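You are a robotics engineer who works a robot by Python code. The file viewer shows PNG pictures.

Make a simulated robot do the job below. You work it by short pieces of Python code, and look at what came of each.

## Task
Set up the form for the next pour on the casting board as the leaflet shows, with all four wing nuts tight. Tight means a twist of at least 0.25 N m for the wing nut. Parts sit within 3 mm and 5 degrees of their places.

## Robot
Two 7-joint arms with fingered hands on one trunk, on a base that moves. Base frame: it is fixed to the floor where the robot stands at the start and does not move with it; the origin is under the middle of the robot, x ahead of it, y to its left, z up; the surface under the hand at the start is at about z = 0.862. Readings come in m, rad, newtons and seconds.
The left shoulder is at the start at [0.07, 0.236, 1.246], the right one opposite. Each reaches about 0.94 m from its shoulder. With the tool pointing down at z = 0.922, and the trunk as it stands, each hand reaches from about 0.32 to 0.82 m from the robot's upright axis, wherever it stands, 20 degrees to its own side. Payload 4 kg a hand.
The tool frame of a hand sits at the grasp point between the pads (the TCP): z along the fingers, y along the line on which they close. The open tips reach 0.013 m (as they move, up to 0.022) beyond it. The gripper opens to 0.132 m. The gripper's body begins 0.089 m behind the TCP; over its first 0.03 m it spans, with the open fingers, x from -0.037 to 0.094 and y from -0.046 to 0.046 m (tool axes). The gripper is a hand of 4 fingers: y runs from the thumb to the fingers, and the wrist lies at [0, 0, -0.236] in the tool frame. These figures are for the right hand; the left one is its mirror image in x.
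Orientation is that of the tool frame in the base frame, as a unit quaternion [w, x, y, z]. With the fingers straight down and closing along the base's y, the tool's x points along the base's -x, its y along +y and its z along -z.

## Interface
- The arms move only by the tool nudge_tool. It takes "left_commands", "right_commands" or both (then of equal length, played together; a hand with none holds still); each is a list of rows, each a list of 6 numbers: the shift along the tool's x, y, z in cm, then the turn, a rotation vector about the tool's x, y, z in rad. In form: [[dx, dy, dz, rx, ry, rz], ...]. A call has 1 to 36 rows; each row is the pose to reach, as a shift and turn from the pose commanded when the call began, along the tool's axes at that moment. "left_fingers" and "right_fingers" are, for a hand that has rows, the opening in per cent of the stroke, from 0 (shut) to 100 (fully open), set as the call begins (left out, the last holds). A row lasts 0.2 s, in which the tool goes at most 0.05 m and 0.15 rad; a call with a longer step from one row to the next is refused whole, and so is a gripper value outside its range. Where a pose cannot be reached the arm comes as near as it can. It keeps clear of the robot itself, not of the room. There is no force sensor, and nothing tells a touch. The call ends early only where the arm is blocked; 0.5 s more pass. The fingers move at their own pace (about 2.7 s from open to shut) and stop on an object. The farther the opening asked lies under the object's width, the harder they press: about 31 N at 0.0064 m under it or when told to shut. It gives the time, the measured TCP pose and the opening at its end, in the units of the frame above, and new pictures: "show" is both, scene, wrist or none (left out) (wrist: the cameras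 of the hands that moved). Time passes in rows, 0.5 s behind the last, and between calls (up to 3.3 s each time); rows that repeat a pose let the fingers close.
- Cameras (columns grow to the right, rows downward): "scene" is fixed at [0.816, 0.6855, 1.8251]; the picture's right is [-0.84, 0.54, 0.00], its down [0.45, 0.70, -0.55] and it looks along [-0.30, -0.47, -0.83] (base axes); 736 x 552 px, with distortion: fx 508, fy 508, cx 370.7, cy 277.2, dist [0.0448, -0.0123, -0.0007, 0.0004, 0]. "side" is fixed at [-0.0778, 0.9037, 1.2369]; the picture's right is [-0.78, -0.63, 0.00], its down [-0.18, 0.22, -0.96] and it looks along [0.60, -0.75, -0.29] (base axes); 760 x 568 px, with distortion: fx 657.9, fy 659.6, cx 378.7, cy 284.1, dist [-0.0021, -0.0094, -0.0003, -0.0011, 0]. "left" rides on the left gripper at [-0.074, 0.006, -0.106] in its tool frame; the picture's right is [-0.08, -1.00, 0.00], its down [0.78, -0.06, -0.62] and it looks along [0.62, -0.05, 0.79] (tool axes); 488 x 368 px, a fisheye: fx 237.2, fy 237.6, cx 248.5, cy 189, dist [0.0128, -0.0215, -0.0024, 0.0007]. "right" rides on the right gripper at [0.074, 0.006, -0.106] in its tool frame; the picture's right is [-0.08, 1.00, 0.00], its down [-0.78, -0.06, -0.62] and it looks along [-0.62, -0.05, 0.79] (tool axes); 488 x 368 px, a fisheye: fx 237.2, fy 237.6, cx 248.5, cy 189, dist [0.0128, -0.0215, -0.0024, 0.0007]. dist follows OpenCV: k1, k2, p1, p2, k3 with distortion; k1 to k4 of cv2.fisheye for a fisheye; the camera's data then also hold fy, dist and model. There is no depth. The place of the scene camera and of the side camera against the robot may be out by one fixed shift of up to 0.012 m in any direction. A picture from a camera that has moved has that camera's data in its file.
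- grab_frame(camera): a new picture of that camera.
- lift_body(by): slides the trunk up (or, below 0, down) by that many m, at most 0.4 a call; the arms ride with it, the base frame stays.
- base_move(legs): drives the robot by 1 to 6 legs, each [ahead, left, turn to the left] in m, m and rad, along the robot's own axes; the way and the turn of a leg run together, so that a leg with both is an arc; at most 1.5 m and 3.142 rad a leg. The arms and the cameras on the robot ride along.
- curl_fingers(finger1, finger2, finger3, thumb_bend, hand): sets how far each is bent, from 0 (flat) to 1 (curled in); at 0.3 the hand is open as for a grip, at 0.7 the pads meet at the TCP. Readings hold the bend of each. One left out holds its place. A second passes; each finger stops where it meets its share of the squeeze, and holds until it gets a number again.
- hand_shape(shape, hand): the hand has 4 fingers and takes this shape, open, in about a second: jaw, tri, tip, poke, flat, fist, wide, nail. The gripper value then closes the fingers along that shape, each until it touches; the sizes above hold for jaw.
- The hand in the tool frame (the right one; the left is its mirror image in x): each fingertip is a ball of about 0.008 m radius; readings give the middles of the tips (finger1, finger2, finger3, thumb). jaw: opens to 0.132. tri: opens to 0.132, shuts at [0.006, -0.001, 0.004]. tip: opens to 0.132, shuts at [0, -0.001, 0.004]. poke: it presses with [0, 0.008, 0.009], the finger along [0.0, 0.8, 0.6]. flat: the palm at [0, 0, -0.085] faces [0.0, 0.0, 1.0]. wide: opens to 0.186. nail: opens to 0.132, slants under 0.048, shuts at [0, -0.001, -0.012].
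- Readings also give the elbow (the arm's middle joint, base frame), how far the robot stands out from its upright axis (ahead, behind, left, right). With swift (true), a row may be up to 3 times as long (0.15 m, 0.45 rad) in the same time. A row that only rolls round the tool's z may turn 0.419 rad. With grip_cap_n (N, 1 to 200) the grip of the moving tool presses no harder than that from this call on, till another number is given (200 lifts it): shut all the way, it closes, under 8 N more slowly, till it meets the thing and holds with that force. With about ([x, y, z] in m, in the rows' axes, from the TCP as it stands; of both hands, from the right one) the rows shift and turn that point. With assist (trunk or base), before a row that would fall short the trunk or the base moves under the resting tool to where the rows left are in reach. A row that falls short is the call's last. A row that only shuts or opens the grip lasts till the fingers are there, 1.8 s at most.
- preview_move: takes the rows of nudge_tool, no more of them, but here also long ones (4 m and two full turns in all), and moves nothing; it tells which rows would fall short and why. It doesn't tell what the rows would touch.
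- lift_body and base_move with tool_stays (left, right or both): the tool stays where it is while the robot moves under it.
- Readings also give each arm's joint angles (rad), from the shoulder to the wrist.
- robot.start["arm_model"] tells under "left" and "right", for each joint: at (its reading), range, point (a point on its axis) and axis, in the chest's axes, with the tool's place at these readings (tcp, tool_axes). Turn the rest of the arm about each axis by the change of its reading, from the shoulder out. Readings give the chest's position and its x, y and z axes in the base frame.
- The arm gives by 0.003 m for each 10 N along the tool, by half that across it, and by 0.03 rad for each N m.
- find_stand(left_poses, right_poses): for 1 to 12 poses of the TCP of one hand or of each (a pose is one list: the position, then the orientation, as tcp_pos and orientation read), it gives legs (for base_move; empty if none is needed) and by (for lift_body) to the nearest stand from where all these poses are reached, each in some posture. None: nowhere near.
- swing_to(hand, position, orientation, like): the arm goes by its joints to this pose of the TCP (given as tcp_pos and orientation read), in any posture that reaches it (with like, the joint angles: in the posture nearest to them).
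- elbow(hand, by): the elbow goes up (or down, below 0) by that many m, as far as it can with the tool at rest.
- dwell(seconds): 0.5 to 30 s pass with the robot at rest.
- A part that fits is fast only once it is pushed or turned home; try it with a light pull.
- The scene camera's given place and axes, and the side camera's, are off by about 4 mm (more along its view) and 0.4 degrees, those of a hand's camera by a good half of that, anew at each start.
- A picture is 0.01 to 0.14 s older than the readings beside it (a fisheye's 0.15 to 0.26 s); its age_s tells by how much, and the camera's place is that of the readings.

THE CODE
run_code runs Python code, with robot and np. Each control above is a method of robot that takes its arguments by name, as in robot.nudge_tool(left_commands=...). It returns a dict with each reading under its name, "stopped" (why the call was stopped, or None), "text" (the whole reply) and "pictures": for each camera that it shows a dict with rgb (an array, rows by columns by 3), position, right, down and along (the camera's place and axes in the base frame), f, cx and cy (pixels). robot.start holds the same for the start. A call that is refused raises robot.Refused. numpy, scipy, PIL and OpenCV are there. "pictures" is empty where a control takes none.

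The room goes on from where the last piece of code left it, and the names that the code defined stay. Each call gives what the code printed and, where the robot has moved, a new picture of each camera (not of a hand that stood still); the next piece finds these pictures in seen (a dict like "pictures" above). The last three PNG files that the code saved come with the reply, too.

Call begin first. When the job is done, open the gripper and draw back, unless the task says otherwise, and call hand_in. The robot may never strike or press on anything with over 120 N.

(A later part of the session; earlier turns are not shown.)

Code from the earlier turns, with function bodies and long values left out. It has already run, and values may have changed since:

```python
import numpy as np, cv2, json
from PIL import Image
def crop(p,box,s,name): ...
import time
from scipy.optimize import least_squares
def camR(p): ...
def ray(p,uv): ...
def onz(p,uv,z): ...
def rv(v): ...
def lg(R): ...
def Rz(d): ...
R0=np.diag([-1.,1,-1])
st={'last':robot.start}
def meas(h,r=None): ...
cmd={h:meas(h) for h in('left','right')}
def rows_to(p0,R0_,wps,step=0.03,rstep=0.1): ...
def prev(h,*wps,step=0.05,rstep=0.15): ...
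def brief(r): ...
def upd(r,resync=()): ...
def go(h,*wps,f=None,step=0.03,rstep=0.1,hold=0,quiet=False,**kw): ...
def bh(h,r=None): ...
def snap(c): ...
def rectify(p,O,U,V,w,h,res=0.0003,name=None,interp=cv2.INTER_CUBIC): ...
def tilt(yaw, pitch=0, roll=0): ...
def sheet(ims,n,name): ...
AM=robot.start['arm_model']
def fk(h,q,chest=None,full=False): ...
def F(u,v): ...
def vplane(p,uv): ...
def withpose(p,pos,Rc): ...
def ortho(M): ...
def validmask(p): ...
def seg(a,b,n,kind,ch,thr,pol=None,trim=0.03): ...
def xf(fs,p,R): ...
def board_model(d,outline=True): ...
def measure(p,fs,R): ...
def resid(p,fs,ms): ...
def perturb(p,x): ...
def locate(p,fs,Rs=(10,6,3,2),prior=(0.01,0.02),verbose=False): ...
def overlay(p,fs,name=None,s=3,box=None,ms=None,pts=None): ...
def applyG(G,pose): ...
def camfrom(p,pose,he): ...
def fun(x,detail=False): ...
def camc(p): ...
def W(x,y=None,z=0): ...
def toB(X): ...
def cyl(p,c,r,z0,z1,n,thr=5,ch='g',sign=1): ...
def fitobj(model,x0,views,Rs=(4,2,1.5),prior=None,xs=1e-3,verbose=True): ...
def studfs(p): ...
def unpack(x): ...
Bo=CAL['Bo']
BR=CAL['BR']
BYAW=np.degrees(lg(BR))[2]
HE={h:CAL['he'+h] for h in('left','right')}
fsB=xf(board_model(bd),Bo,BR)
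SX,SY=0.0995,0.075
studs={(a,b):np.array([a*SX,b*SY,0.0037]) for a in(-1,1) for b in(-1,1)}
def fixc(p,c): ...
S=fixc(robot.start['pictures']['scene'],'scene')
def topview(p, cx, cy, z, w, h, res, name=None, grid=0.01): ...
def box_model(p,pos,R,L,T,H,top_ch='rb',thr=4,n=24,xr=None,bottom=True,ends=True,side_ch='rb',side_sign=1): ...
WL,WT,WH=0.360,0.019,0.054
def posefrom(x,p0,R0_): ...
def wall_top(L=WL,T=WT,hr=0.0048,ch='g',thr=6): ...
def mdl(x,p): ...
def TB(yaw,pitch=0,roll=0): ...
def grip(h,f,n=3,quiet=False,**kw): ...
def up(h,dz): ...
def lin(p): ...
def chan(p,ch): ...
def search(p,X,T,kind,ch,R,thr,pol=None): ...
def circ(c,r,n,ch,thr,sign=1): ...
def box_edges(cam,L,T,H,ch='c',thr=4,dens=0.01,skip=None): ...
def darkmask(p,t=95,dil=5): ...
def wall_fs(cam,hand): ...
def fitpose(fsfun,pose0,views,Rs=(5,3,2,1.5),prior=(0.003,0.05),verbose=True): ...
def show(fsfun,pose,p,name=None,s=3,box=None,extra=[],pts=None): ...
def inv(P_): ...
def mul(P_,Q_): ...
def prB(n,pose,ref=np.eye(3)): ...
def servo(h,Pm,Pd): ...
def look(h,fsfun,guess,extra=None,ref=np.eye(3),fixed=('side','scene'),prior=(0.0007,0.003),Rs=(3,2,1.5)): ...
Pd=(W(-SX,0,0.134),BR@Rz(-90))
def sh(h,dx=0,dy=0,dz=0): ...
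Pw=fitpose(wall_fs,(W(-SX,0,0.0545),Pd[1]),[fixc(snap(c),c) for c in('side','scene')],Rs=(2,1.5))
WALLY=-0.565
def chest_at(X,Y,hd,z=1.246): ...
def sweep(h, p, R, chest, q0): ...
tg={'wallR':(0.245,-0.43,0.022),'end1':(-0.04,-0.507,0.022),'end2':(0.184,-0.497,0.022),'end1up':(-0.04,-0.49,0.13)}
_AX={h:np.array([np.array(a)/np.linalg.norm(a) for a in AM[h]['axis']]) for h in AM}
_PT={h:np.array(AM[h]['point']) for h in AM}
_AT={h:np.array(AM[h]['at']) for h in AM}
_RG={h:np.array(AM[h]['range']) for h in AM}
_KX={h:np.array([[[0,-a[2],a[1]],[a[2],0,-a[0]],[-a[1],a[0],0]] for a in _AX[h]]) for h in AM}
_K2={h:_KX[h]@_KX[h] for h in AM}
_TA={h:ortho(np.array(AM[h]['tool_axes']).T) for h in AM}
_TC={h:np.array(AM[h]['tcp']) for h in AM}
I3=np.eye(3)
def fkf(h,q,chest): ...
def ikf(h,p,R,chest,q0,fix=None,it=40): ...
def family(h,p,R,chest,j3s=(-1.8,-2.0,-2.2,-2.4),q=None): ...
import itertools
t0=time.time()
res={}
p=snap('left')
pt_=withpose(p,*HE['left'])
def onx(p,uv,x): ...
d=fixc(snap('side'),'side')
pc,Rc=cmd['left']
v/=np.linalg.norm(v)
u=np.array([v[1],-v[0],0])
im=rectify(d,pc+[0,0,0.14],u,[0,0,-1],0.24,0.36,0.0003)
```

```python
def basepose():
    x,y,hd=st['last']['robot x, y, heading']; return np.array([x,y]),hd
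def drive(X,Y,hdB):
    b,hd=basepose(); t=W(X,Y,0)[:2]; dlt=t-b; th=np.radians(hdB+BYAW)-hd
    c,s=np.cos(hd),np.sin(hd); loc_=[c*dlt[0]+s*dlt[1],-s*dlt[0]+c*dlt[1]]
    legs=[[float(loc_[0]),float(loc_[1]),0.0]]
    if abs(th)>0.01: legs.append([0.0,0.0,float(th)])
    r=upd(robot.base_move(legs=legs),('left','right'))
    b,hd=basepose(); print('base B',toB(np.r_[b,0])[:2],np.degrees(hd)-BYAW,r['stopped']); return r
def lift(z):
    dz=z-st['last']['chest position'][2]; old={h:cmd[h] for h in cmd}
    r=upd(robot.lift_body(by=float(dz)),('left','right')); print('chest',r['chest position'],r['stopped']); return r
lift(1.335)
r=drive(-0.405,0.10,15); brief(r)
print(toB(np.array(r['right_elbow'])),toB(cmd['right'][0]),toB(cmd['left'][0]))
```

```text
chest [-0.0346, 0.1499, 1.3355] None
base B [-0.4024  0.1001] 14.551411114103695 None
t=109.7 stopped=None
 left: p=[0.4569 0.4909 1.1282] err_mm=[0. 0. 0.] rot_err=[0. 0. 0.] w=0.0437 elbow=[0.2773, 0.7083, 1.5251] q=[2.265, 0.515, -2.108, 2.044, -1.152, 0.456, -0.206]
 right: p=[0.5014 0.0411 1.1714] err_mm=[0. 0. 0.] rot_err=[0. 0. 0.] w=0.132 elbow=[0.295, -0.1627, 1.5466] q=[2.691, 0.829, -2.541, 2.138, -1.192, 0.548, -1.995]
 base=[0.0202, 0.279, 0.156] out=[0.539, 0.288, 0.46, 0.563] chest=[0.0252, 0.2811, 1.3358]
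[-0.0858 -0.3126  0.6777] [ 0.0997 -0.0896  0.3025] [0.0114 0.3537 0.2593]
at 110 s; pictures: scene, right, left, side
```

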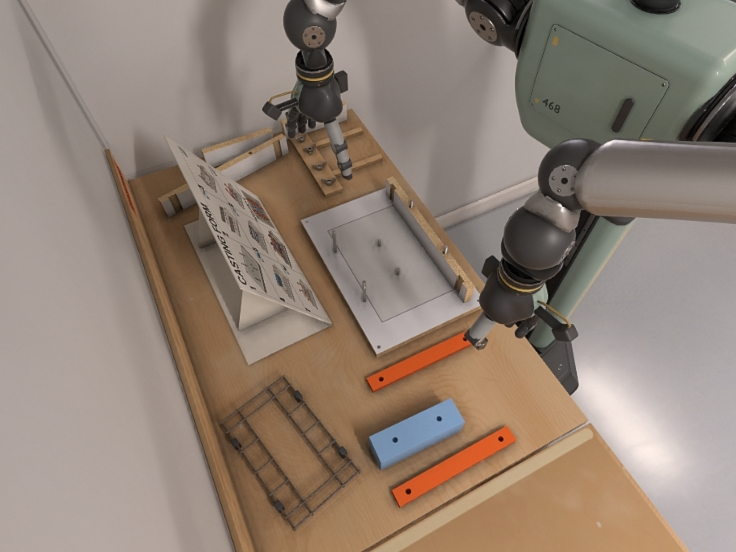

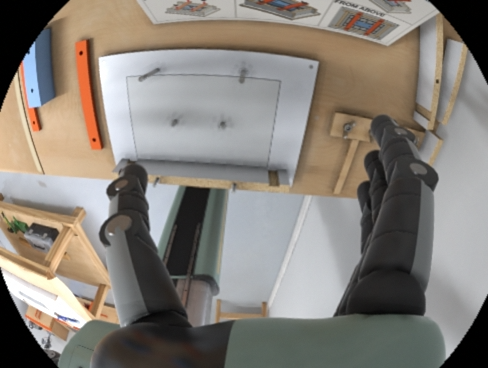

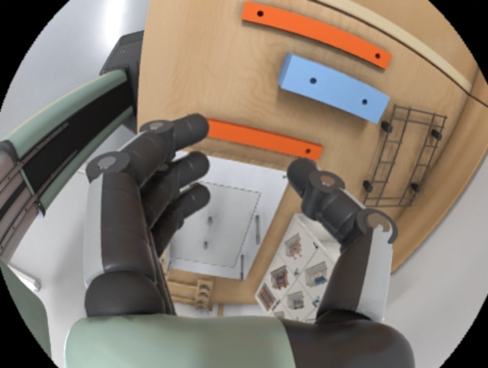

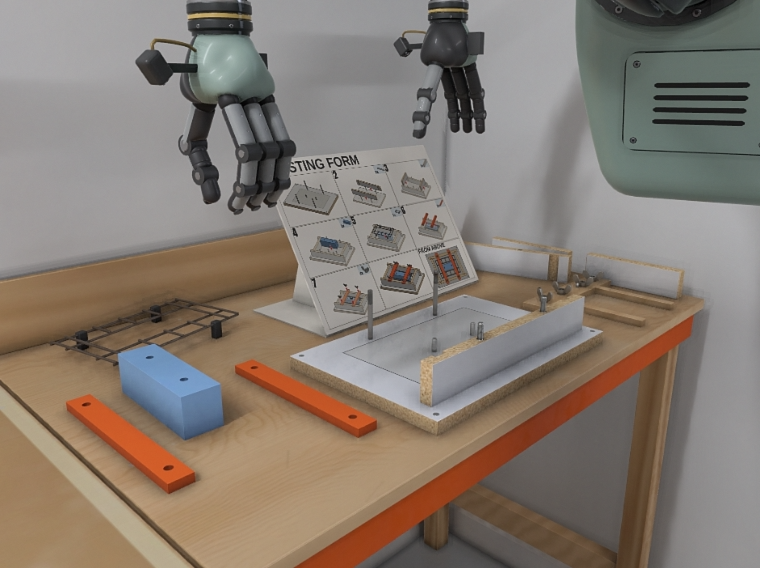

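```python
placed={'near':(Pw,(WL,WT,WH))}
def visible(p,X,boxes,margin=0.0):
    ok=np.ones(len(X),bool)
    for pose,(L,T,H) in boxes:
        o=pose[1].T@(p['position']-pose[0]); Xo=(X-pose[0])@pose[1]; dv=Xo-o
        lo=np.array([-L/2,-T/2,-H])-margin; hi=np.array([L/2,T/2,0])+margin
        with np.errstate(divide='ignore',invalid='ignore'):
            t1=(lo-o)/dv; t2=(hi-o)/dv
        tn=np.minimum(t1,t2).max(1); tf=np.maximum(t1,t2).min(1)
        ok&=~((tn<tf)&(tn<1)&(tf>0))
    return ok
def cull(p,fs,boxes,margin=0.002):
    out=[]
    for f in fs:
        k=visible(p,f['X'],boxes,margin)
        if k.sum(): out.append(dict(f,X=f['X'][k],T=f['T'][k],pol=None if f['pol'] is None else f['pol'][k]))
    return out
def landmarks(p,extra_boxes=[]):
    boxes=list(placed.values())+extra_boxes
    fs=cull(p,fsB+[f for v in studs.values() if np.linalg.norm((p['position']-W(*v[:2]))[:2])>0.06 for f in cyl(p,W(*v[:2]),0.0037,0.008,0.05,8)],boxes)
    for k,(pose,dm) in placed.items():
        e=xf(box_edges(pose[1].T@(p['position']-pose[0]),*dm,thr=6),*pose)
        e=[f for f in e if toB(f['X'])[:,2].max()>0.01]
        fs+=cull(p,e,[b for kk,b in placed.items() if kk!=k]+extra_boxes)
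    return fs
def toolpose(p):
    t,Rh=HE[p['cam']]; R=camR(p).T@Rh; return p['position']-R@t,R
def hshot(h,prior=(0.001,0.004),Rs=(3,2),boxes=[],verbose=True):
    p=snap(h); p['mask']=darkmask(p); hc=camc(p)
    return locate(hc,landmarks(hc,boxes),Rs=Rs,prior=prior,verbose=verbose)
def resync(h,**k):
    hl=hshot(h,prior=(0.003,0.006),Rs=(5,3,2),**k); cmd[h]=toolpose(hl); return hl
def elb(h='right'):
    e=toB(np.array(st['last'][h+'_elbow'])); print('   elbow B',e,'gap',round(e[1]-WALLY-0.08,3))
go('right',(W(0.04,-0.06,0.19),TB(90)),hold=2); hl=resync('right'); bh('right')
go('right',(W(0.06,-0.25,0.19),TB(45))); elb()
go('right',(W(0.12,-0.36,0.17),TB(0,10)),hold=2); elb(); sR=[hshot('right')]
```

```text
t=114.0 right: p=[0.4457 0.0764 1.0573] err_mm=[ 0.8  0.  -1.6] rot_err=[-0.   -0.   -0.14] w=0.132 elbow=[0.3513, -0.1789, 1.4602] q=[2.264, 0.949, -2.276, 2.356, -1.22, 0.188, -0.012] chestz=1.3349
54 (228, 0.08549008720355247) [ 0.1 -0.8 -0.9] [ 0.18  0.04 -0.04]
t=114.0 right: p=[0.4457 0.0764 1.0573] err_mm=[ 0.7  0.6 -0.9] rot_err=[-0.18 -0.04 -0.1 ] w=0.132 elbow=[0.3513, -0.1789, 1.4602] q=[2.264, 0.949, -2.276, 2.356, -1.22, 0.188, -0.012] chestz=1.3349
!!! time: 115.8
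left_tcp_pos: [0.457, 0.4915, 1.1289]
left_orientation: [0.002, 0.728, -0.686, -0.001]
left_gripper_width: 0.0437
left_shape: jaw
left_bend: [0.57, 0.57, 0.57, 0.57]
left_fingertips: [[-0.0228, 0.0294, 0.004], [0.0003, 0.0303, 0.0053], [0.023, 0.0301, 0.0043], [-0.0001, -0.032, 0.0034]]
left_joint angles: [2.267, 0.515, -2.108, 2.042, -1.154, 0.459, -0.208]
left_elbow: [0.2782, 0.7085, 1.5238]
right_tcp_pos: [0.4464, -0.0613, 1.058]
right_orientation: [-0.003, -0.434, 0.901, -0.002]
right_gripper_width: 0.132
right_shape: jaw
right_bend: [0.3, 0.3, 0.3, 0.3]
right_fingertips: [[0.0235, 0.074, 0.005], [-0.0005, 0.0744, 0.0047], [-0.0238, 0.074, 0.0052], [-0.0003, -0.0753, 0.0035]]
right_joint angles: [2.576, 1.36, -2.548, 2.26, -1.475, 0.145, 0.072]
right_elbow: [0.2452, -0.2608, 1.3978]
right hand out of reach, approached as far as the arm can: row 6 (row 6: joint 3, 5 at its end (1 is at the shoulder); short by 0.005 m and 0.017 rad)
right joints allow a turn about the tool's z of: [2.793, -2.967]
trunk travel left (down, up): [-0.815, 0.125]
robot x, y, heading: [0.0202, 0.279, 0.156]
stands out: [0.538, 0.288, 0.459, 0.651]
chest position: [0.0236, 0.2795, 1.3345]
chest axes: [[0.9876, 0.1569, -0.0031], [-0.1569, 0.9876, 0.0008], [0.0031, -0.0003, 1.0]]
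t=115.8 stopped=None
 left: p=[0.457  0.4915 1.1289] err_mm=[0.1 0.6 0.7] rot_err=[0. 0. 0.] w=0.0437 elbow=[0.2782, 0.7085, 1.5238] q=[2.267, 0.515, -2.108, 2.042, -1.154, 0.459, -0.208]
 right: p=[ 0.4464 -0.0613  1.058 ] err_mm=[ 0.2 53.4 -0.9] rot_err=[-0.33  0.25 12.05] w=0.132 elbow=[0.2452, -0.2608, 1.3978] q=[2.576, 1.36, -2.548, 2.26, -1.475, 0.145, 0.072]
 base=[0.0202, 0.279, 0.156] out=[0.538, 0.288, 0.459, 0.651] chest=[0.0236, 0.2795, 1.3345]
Traceback (most recent call last):
  File "code36", line 37, in <module>
    go('right',(W(0.06,-0.25,0.19),TB(45))); elb()
    ~~^^^^^^^^^^^^^^^^^^^^^^^^^^^^^^^^^^^^^
  File "code7", line 22, in go
    print('!!!',r['text']); brief(r); raise RuntimeError('stopped')
                                      ^^^^^^^^^^^^^^^^^^^^^^^^^^^^^
RuntimeError: stopped
at 116 s; pictures: scene, right, side
```

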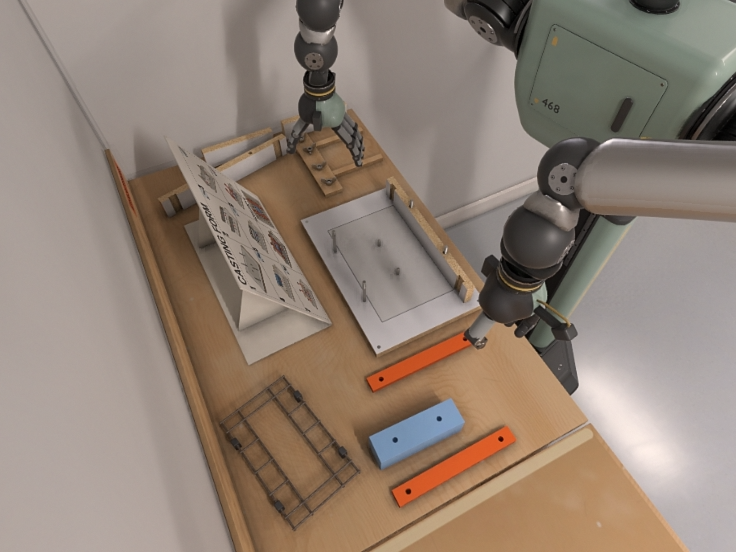

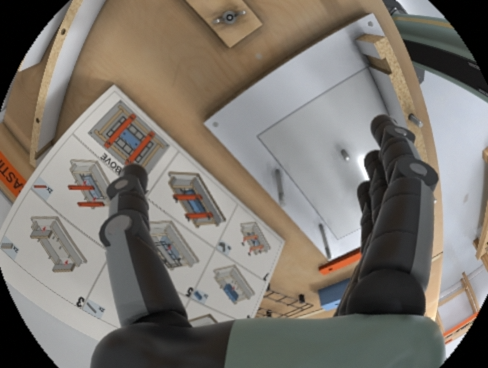

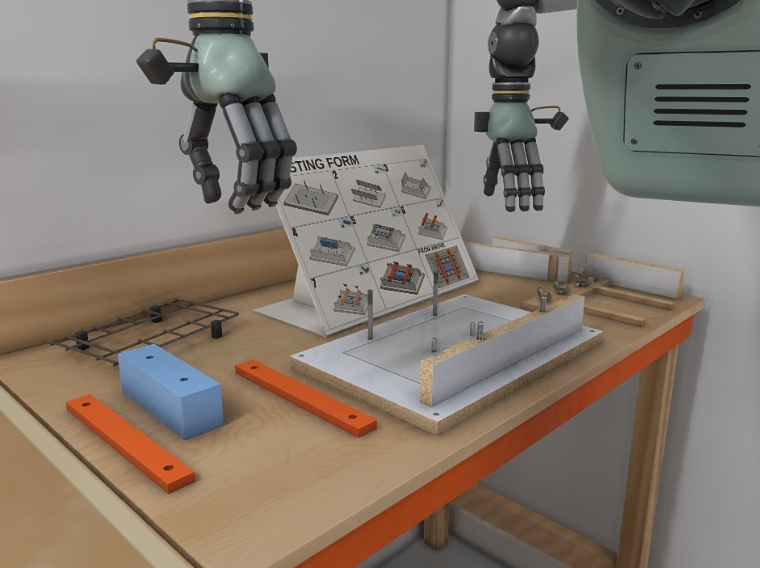

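```python
cmd['right']=meas('right')
_go0=go
def go(h,*wps,check=True,**kw):
    if check:
        p0,Rc=cmd[h]; poses=rows_to(p0,Rc,wps,0.05,0.15)
        tot=sum(np.linalg.norm(lg(a[1].T@b[1])) for a,b in zip([cmd[h]]+poses[:-1],poses))
        if tot<3.1 and (np.linalg.norm(poses[-1][0]-p0)>0.004 or tot>0.05 or len(wps)>1):
            t=prev(h,*wps)['text']
            if 'every row' not in t: print(t); raise RuntimeError('not in reach; nothing moved')
    try: return _go0(h,*wps,**kw)
    except RuntimeError: cmd[h]=meas(h); raise
def reachmap(h,X0,Y0,hd,z,zz,Xs,Ys):
    ch=chest_at(X0,Y0,hd,z); print('stand',X0,Y0,hd,z,'tcp z',zz,'  Y:',Ys)
    for X in Xs:
        s=f'{X:5.2f} '
        for Y in Ys:
            o=family(h,W(X,Y,zz),TB(90),ch,(-1.8,-2.1,-2.3,-2.45,-2.53))
            if not o: s+='     --    '; continue
            b=max(o,key=lambda x:x[2]); s+=f' {b[2]:4.2f}/{b[1][3][1]-WALLY-0.08:5.2f}'
        print(s)
for z in (1.335,1.40,1.45):
    for zz in (0.022,0.13):
        reachmap('right',-0.402,0.10,14.5,z,zz,(0.245,0.184,0.1,0.0),(0.0,-0.15,-0.25,-0.35,-0.43,-0.5))
```

```text
stand -0.402 0.1 14.5 1.335 tcp z 0.022   Y: (0.0, -0.15, -0.25, -0.35, -0.43, -0.5)
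 0.24  0.38/ 0.30 0.38/ 0.20 0.37/ 0.16 0.37/ 0.14 0.36/ 0.15 0.04/ 0.18
 0.18  0.39/ 0.27 0.37/ 0.16 0.36/ 0.12 0.36/ 0.09 0.37/ 0.09 0.37/ 0.10
 0.10  0.37/ 0.24 0.35/ 0.12 0.33/ 0.07 0.33/ 0.05 0.33/ 0.05 0.35/ 0.05
 0.00  0.32/ 0.23 0.26/ 0.09 0.32/ 0.04 0.37/ 0.03 0.40/ 0.03 0.42/ 0.03
stand -0.402 0.1 14.5 1.335 tcp z 0.13   Y: (0.0, -0.15, -0.25, -0.35, -0.43, -0.5)
 0.24  0.27/ 0.30 0.27/ 0.20 0.24/ 0.15 0.20/ 0.13 0.18/ 0.13 0.04/ 0.17
 0.18  0.27/ 0.27 0.27/ 0.16 0.19/ 0.11 0.13/ 0.08 0.12/ 0.08 0.12/ 0.09
 0.10  0.27/ 0.25 0.21/ 0.11 0.10/ 0.06     --         --         --    
 0.00  0.14/ 0.22 0.09/ 0.08     --         --         --         --    
stand -0.402 0.1 14.5 1.4 tcp z 0.022   Y: (0.0, -0.15, -0.25, -0.35, -0.43, -0.5)
 0.24  0.46/ 0.32 0.47/ 0.22 0.47/ 0.18 0.47/ 0.16 0.45/ 0.19     --    
 0.18  0.47/ 0.29 0.47/ 0.18 0.47/ 0.13 0.47/ 0.11 0.47/ 0.11 0.47/ 0.13
 0.10  0.46/ 0.25 0.47/ 0.14 0.47/ 0.09 0.49/ 0.06 0.52/ 0.06 0.53/ 0.06
 0.00  0.42/ 0.24 0.40/ 0.10 0.48/ 0.05 0.61/ 0.04 0.66/ 0.03 0.69/ 0.03
stand -0.402 0.1 14.5 1.4 tcp z 0.13   Y: (0.0, -0.15, -0.25, -0.35, -0.43, -0.5)
 0.24  0.33/ 0.30 0.30/ 0.19 0.28/ 0.15 0.27/ 0.13 0.27/ 0.14 0.04/ 0.17
 0.18  0.34/ 0.26 0.29/ 0.16 0.27/ 0.12 0.27/ 0.09 0.27/ 0.08 0.27/ 0.09
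 0.10  0.33/ 0.24 0.27/ 0.12 0.26/ 0.07 0.18/ 0.05 0.18/ 0.04 0.19/ 0.04
 0.00  0.24/ 0.23 0.18/ 0.08 0.17/ 0.04 0.19/ 0.03 0.20/ 0.02 0.21/ 0.02
stand -0.402 0.1 14.5 1.45 tcp z 0.022   Y: (0.0, -0.15, -0.25, -0.35, -0.43, -0.5)
 0.24  0.47/ 0.34 0.47/ 0.24 0.47/ 0.20 0.47/ 0.19 0.12/ 0.20     --    
 0.18  0.47/ 0.30 0.47/ 0.20 0.50/ 0.14 0.53/ 0.12 0.54/ 0.13 0.36/ 0.16
 0.10  0.47/ 0.27 0.48/ 0.14 0.55/ 0.10 0.61/ 0.08 0.65/ 0.07 0.66/ 0.08
 0.00  0.47/ 0.25 0.53/ 0.11 0.60/ 0.06 0.75/ 0.05 0.77/ 0.04 0.77/ 0.04
stand -0.402 0.1 14.5 1.45 tcp z 0.13   Y: (0.0, -0.15, -0.25, -0.35, -0.43, -0.5)
 0.24  0.39/ 0.31 0.39/ 0.20 0.39/ 0.16 0.38/ 0.14 0.37/ 0.15 0.04/ 0.18
 0.18  0.40/ 0.27 0.38/ 0.16 0.38/ 0.12 0.38/ 0.10 0.39/ 0.09 0.39/ 0.10
 0.10  0.38/ 0.24 0.36/ 0.12 0.35/ 0.08 0.35/ 0.05 0.36/ 0.05 0.38/ 0.05
 0.00  0.33/ 0.23 0.28/ 0.09 0.34/ 0.04 0.40/ 0.03 0.44/ 0.03 0.46/ 0.03
at 116 s; pictures: none, as the robot has not moved
```

```python
lift(1.41)
go('right',(W(0.07,-0.15,0.17),TB(45)),hold=2); elb(); hl=resync('right')
go('right',(W(0.11,-0.33,0.15),TB(0,10)),hold=2); elb(); sR=[hshot('right')]
go('right',(W(0.17,-0.43,0.13),TB(0,5)),hold=2); elb(); sR.append(hshot('right'))
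sheet([cv2.resize(p['rgb'],None,fx=2,fy=2,interpolation=cv2.INTER_CUBIC) for p in sR],1,'a.png')
```

```text
chest [0.0239, 0.2784, 1.4095] None
t=118.8 right: p=[ 0.465  -0.0149  1.0407] err_mm=[-0.9  1.2  1.8] rot_err=[ 0.4  -0.1   0.38] w=0.132 elbow=[0.3112, -0.2351, 1.4501] q=[1.976, 1.229, -2.269, 2.171, -1.227, -0.065, 0.349] chestz=1.4146
   elbow B [-0.0626 -0.383   0.5812] gap 0.102
55 (214, 0.0689211703985722) [-0.5 -0.9  1.2] [ 0.48 -0.05  0.33]
t=121.2 right: p=[ 0.4895 -0.1994  1.0182] err_mm=[ 1.4 -0.2 -0.7] rot_err=[-0.26 -0.22  0.11] w=0.132 elbow=[0.283, -0.2525, 1.4306] q=[1.892, 1.342, -2.262, 1.583, -1.346, 0.14, 0.466] chestz=1.4188
   elbow B [-0.0889 -0.4031  0.5617] gap 0.082
56 (100, 0.02979283565717126) [ 0.1 -0.1  0. ] [-0.48 -0.17  0.01]
t=122.6 right: p=[ 0.5383 -0.3044  0.9997] err_mm=[0.3 0.2 0.8] rot_err=[-0.36 -0.05  0.12] w=0.132 elbow=[0.3068, -0.2427, 1.4195] q=[1.794, 1.265, -2.281, 1.15, -1.222, 0.265, 0.15] chestz=1.4109
   elbow B [-0.0662 -0.391   0.5506] gap 0.094
57 (16, 0.03436658410498113) [-0.2 -0.  -0.1] [-0.23  0.04  0.21]
at 123 s; pictures: scene, right, left, side, a.png
```

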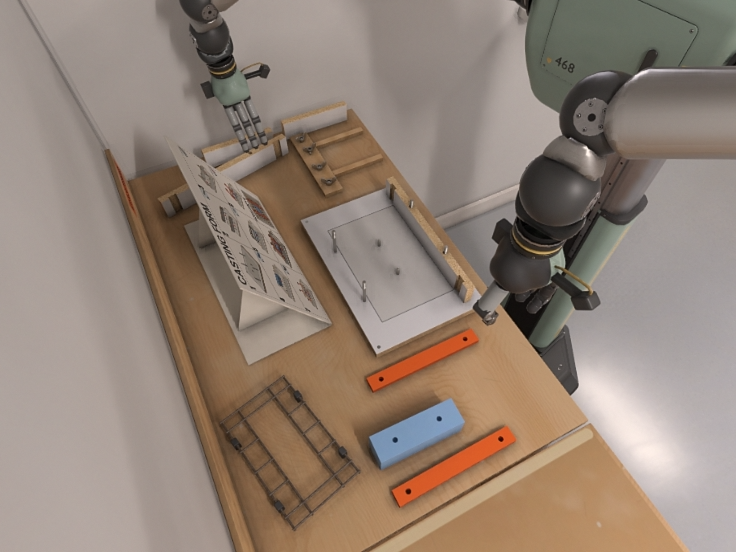

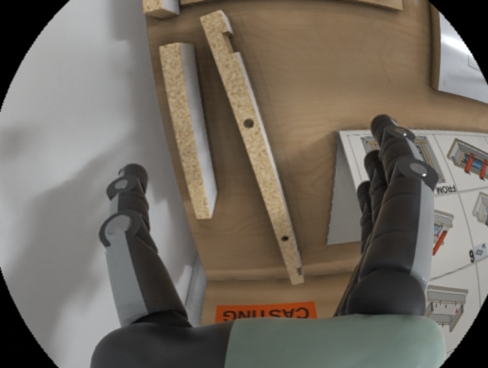

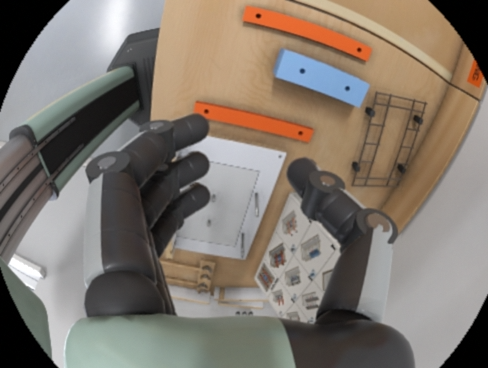

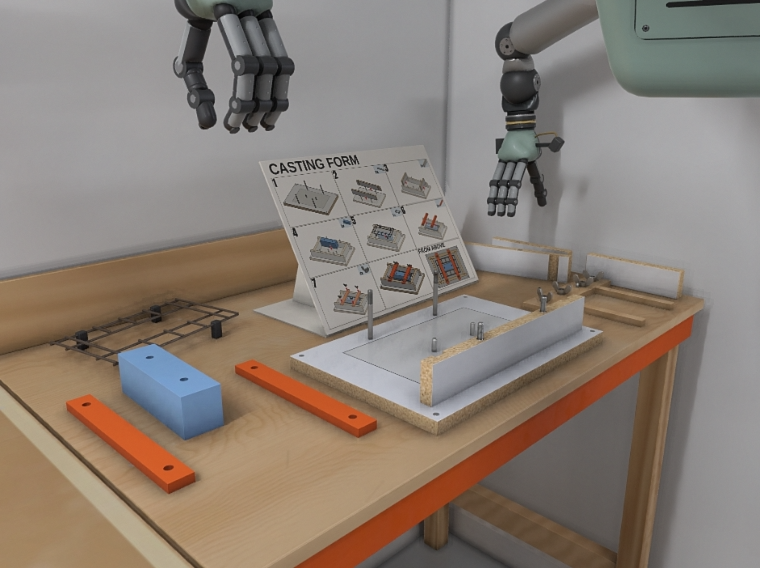

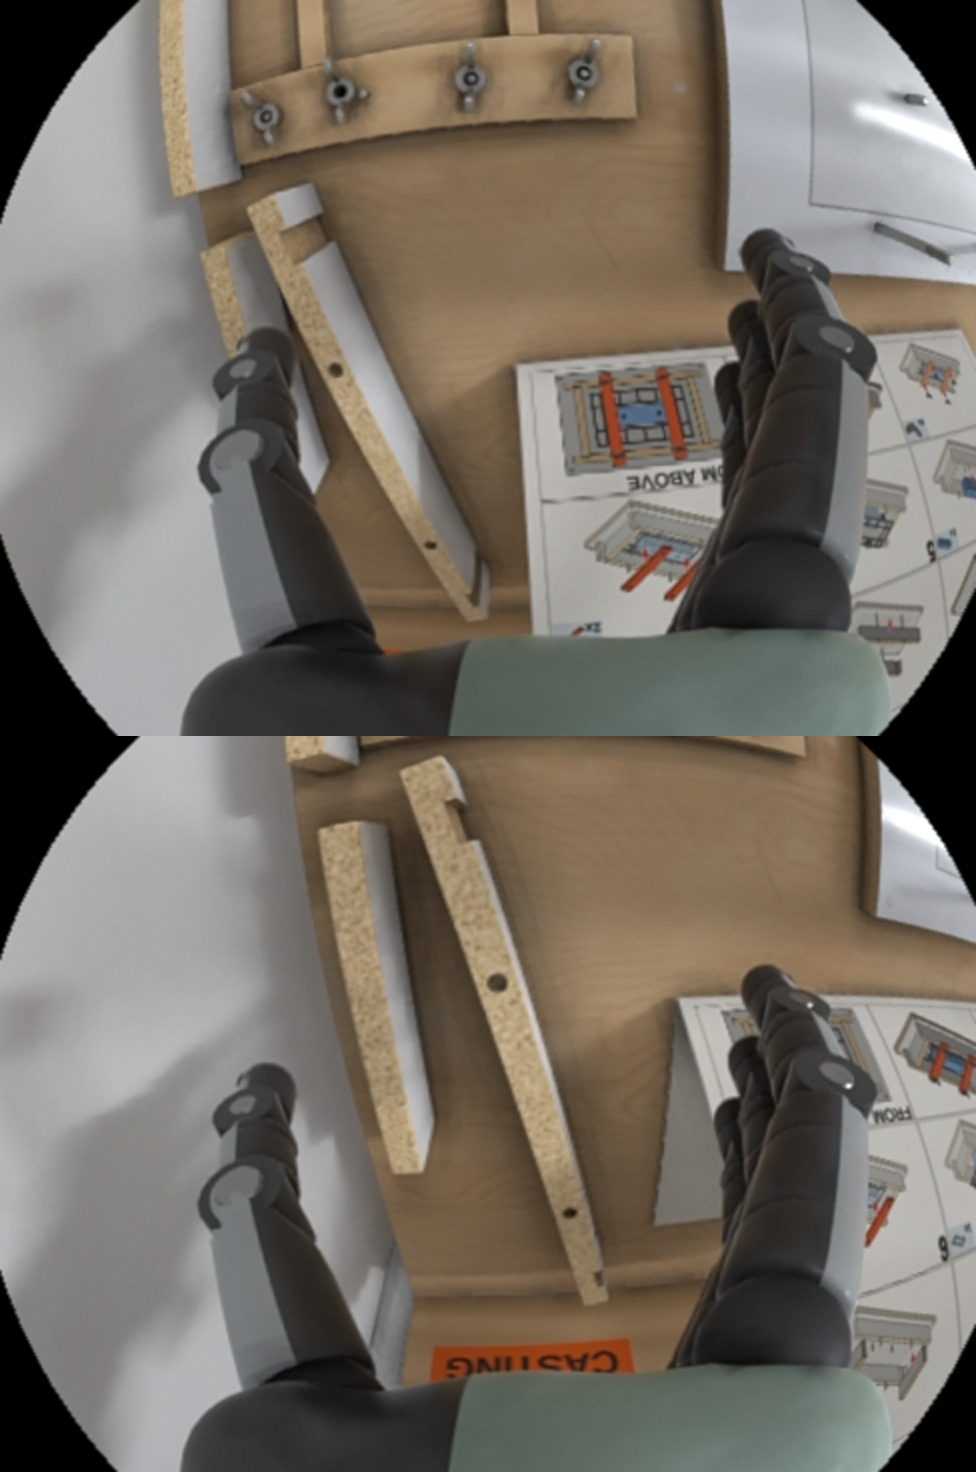

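```python
sheet([topview(p,0.15,-0.43,0.0355,0.26,0.62,0.0005) for p in sR+[S]],3,'a.png')
for uv in [(497/2,(983-736)/2),(570/2,(1213-736)/2)]: print(toB(onz(sR[1],(uv[0]-.25,uv[1]-.25),Bo[2]+0.0355)))
```

```text
[ 0.1712 -0.435   0.0355]
[ 0.3174 -0.4008  0.0355]
at 123 s; pictures: a.png
```

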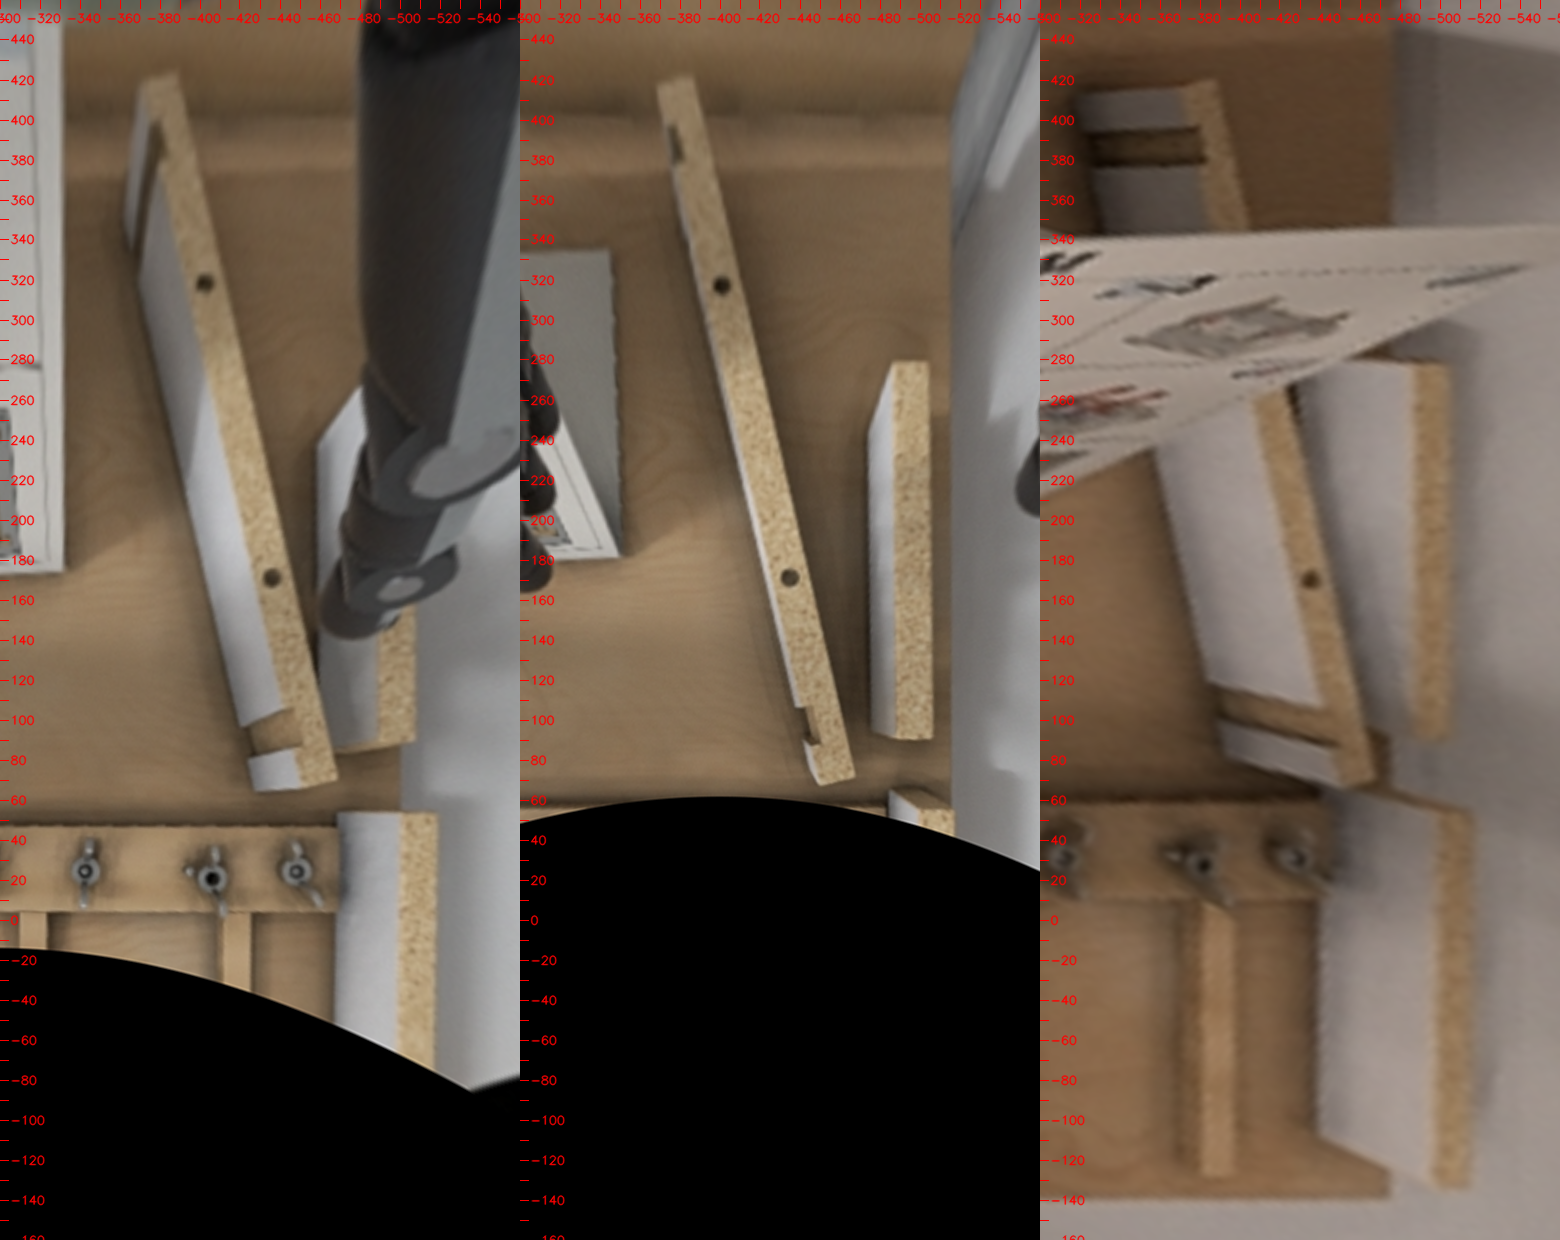

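```python
PR=(W(0.2443,-0.418,0.0353),BR@Rz(13.2))
def wall_fs2(cam,hand):
    fs=box_edges(cam,WL,WT,WH)
    return fs+[circ([s*0.075,0,0],0.0045,14,'l',3) for s in(-1,1)]
def fitplanar(fsfun,X,Y,Z,yaw,views,Rs=(3,2,1.5),fixz=True,verbose=True):
    def mdl(x,p):
        pose=(W(x[0],x[1],Z if fixz else x[3]),BR@rv([0,0,x[2]]))
        g=(W(X,Y,Z),BR@Rz(yaw))
        return xf(fsfun(g[1].T@(p['position']-g[0]),p['model']=='fisheye'),*pose)
    x=fitobj(mdl,[X,Y,np.radians(yaw)]+([] if fixz else [Z]),views,Rs=Rs,verbose=verbose)
    return (W(x[0],x[1],Z if fixz else x[3]),BR@rv([0,0,x[2]]))
for v in ([sR[0]],[sR[1]],[camc(sR[1])],[S]): prB('wallR',fitplanar(wall_fs2,0.2443,-0.418,0.0353,13.2,v))
PR=fitplanar(wall_fs2,0.2443,-0.418,0.0353,13.2,[camc(sR[1])])
Rg=PR[1]@R0
go('right',cmd['right'],f=30,hold=8,quiet=True)
go('right',(PR[0]+[0,0,0.045],Rg),hold=2,step=0.02); elb()
p=snap('right'); p['mask']=darkmask(p); hc=camc(p)
b=toB(PR[0]); PR=fitplanar(wall_fs2,b[0],b[1],0.0353,13.2,[hc]); prB('wallR',PR); show(wall_fs2,PR,hc,'a.png',s=3,box=(60,0,440,368))
```

```text
fit [(137, 0.26)]
wallR [ 244.47 -419.76   35.3 ] rot(B) [ 0.    0.   12.91]
fit [(131, 0.21)]
wallR [ 244.37 -418.18   35.3 ] rot(B) [ 0.    0.   13.14]
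fit [(129, 0.2)]
wallR [ 244.69 -417.66   35.3 ] rot(B) [ 0.   0.  12.9]
fit [(97, 0.18)]
wallR [ 243.1  -418.85   35.3 ] rot(B) [ 0.    0.   13.08]
fit [(129, 0.2)]
t=128.7 right: p=[ 0.6128 -0.2984  0.9501] err_mm=[-0.8  1.2  0.9] rot_err=[-0.    0.   -0.06] w=0.0397 elbow=[0.3632, -0.1971, 1.3824] q=[1.529, 1.049, -2.22, 0.846, -1.004, 0.414, -0.042] chestz=1.4116
   elbow B [-0.0145 -0.3401  0.5135] gap 0.145
fit [(84, 0.18)]
wallR [ 245.63 -418.28   35.3 ] rot(B) [ 0.    0.   12.84]
at 129 s; pictures: scene, right, side, a.png
```

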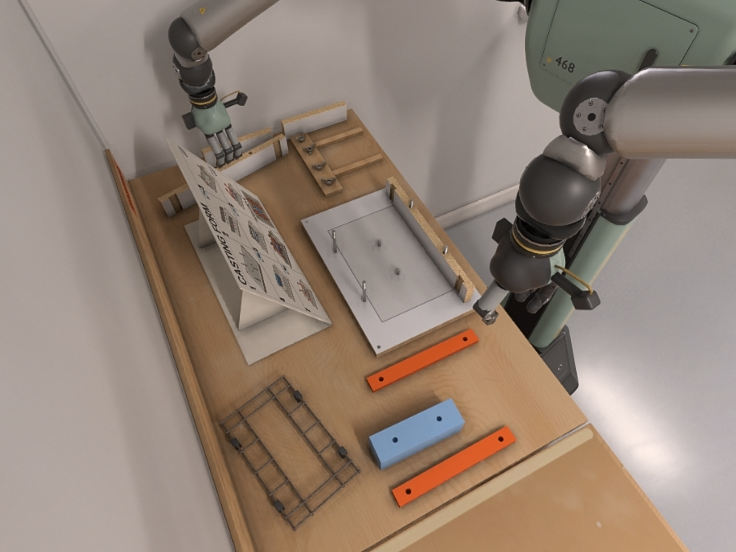

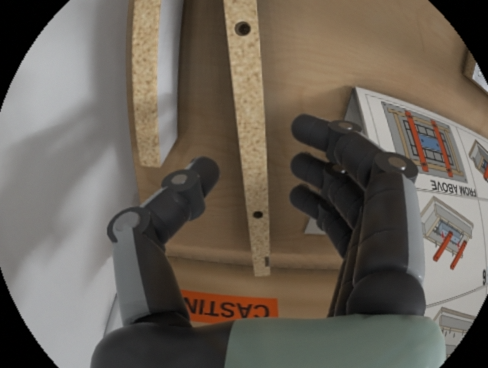

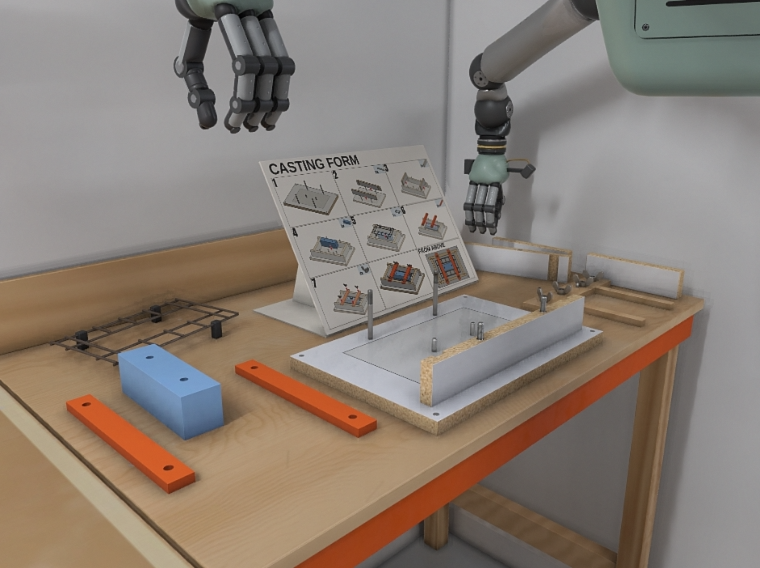

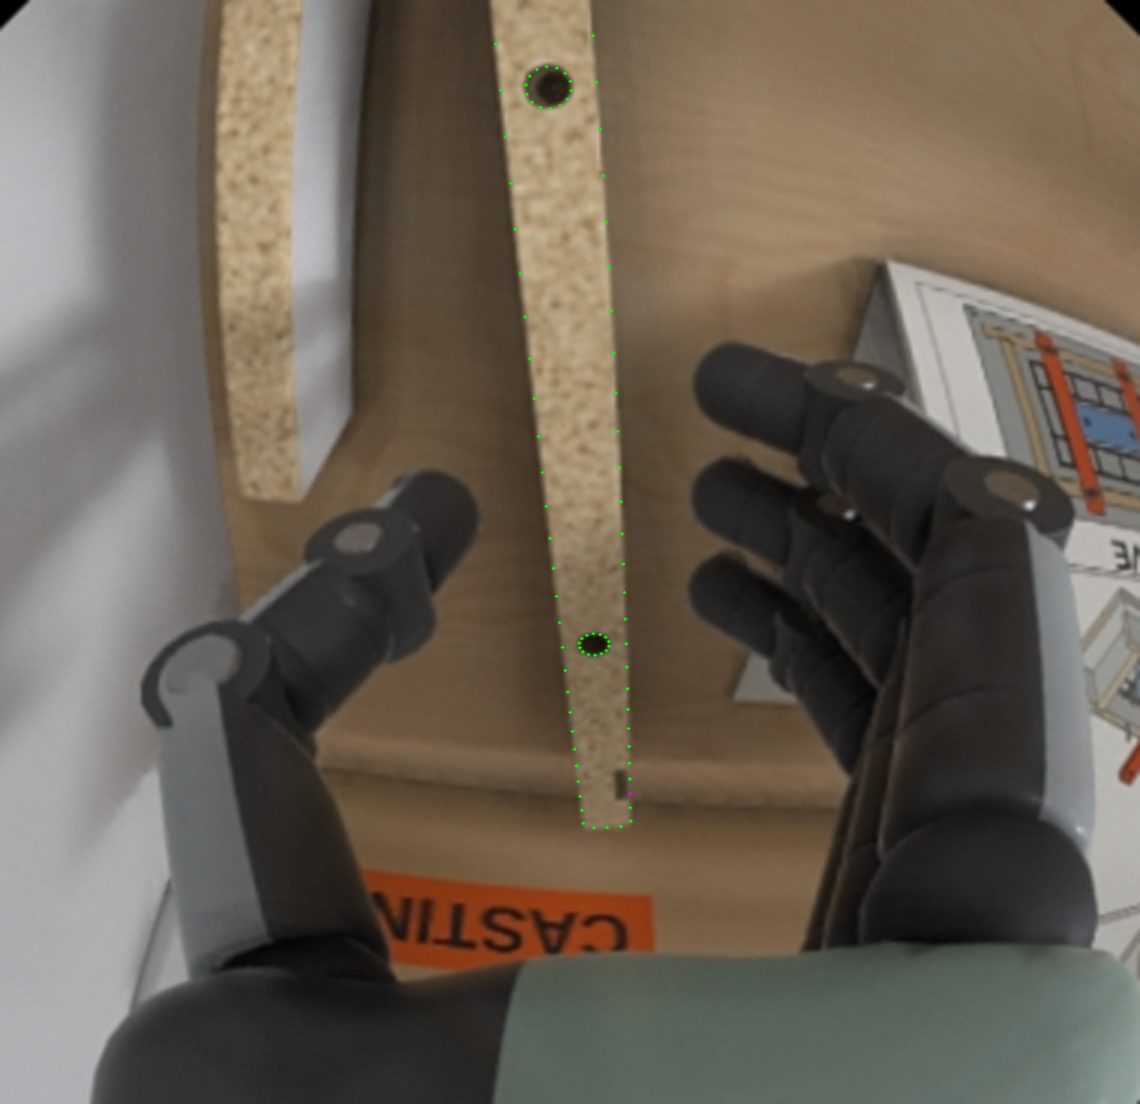

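```python
Rg=PR[1]@R0
gp=PR[0]+[0,0,-0.013]+Rg[:,1]*0.001
go('right',(gp,Rg),step=0.012,hold=1)
grip('right',19); grip('right',0,n=5,grip_cap_n=8); grip('right',0,n=4,grip_cap_n=200)
objR=mul(inv(cmd['right']),PR)
go('right',up('right',0.02),step=0.007,quiet=True)
pa=snap('right')
go('right',up('right',0.06),step=0.015,hold=1); elb()
crop(pa,(100,0,400,330),3,'a.png')
```

```text
t=130.1 right: p=[ 0.6158 -0.3009  0.8902] err_mm=[ 1.5 -1.6 -1. ] rot_err=[ 0.   -0.   -0.01] w=0.0397 elbow=[0.3776, -0.1666, 1.3411] q=[1.328, 0.935, -2.204, 0.649, -0.871, 0.517, -0.012] chestz=1.4126
w 0.0242 [[0.0225, 0.0203, 0.0052], [-0.0002, 0.0212, 0.0053], [-0.023, 0.0215, 0.0047], [0.0004, -0.0221, 0.0039]] [0.62, 0.62, 0.62, 0.63]
w 0.0149 [[0.0232, 0.0151, 0.0061], [0.0009, 0.0162, 0.0061], [-0.0238, 0.0161, 0.0051], [-0.0001, -0.0171, 0.0026]] [0.65, 0.65, 0.65, 0.65]
w 0.0158 [[0.0228, 0.0154, 0.0044], [0.0, 0.0154, 0.0041], [-0.023, 0.0144, 0.0053], [0.0002, -0.0154, 0.0025]] [0.66, 0.66, 0.66, 0.65]
t=137.2 right: p=[ 0.6132 -0.2985  0.9733] err_mm=[-1.1  0.8  2.1] rot_err=[ 0.   -0.   -0.01] w=0.0158 elbow=[0.3544, -0.2022, 1.3975] q=[1.585, 1.08, -2.189, 0.881, -1.079, 0.374, -0.073] chestz=1.4126
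   elbow B [-0.0228 -0.3461  0.5286] gap 0.139
at 137 s; pictures: scene, right, side, a.png
```

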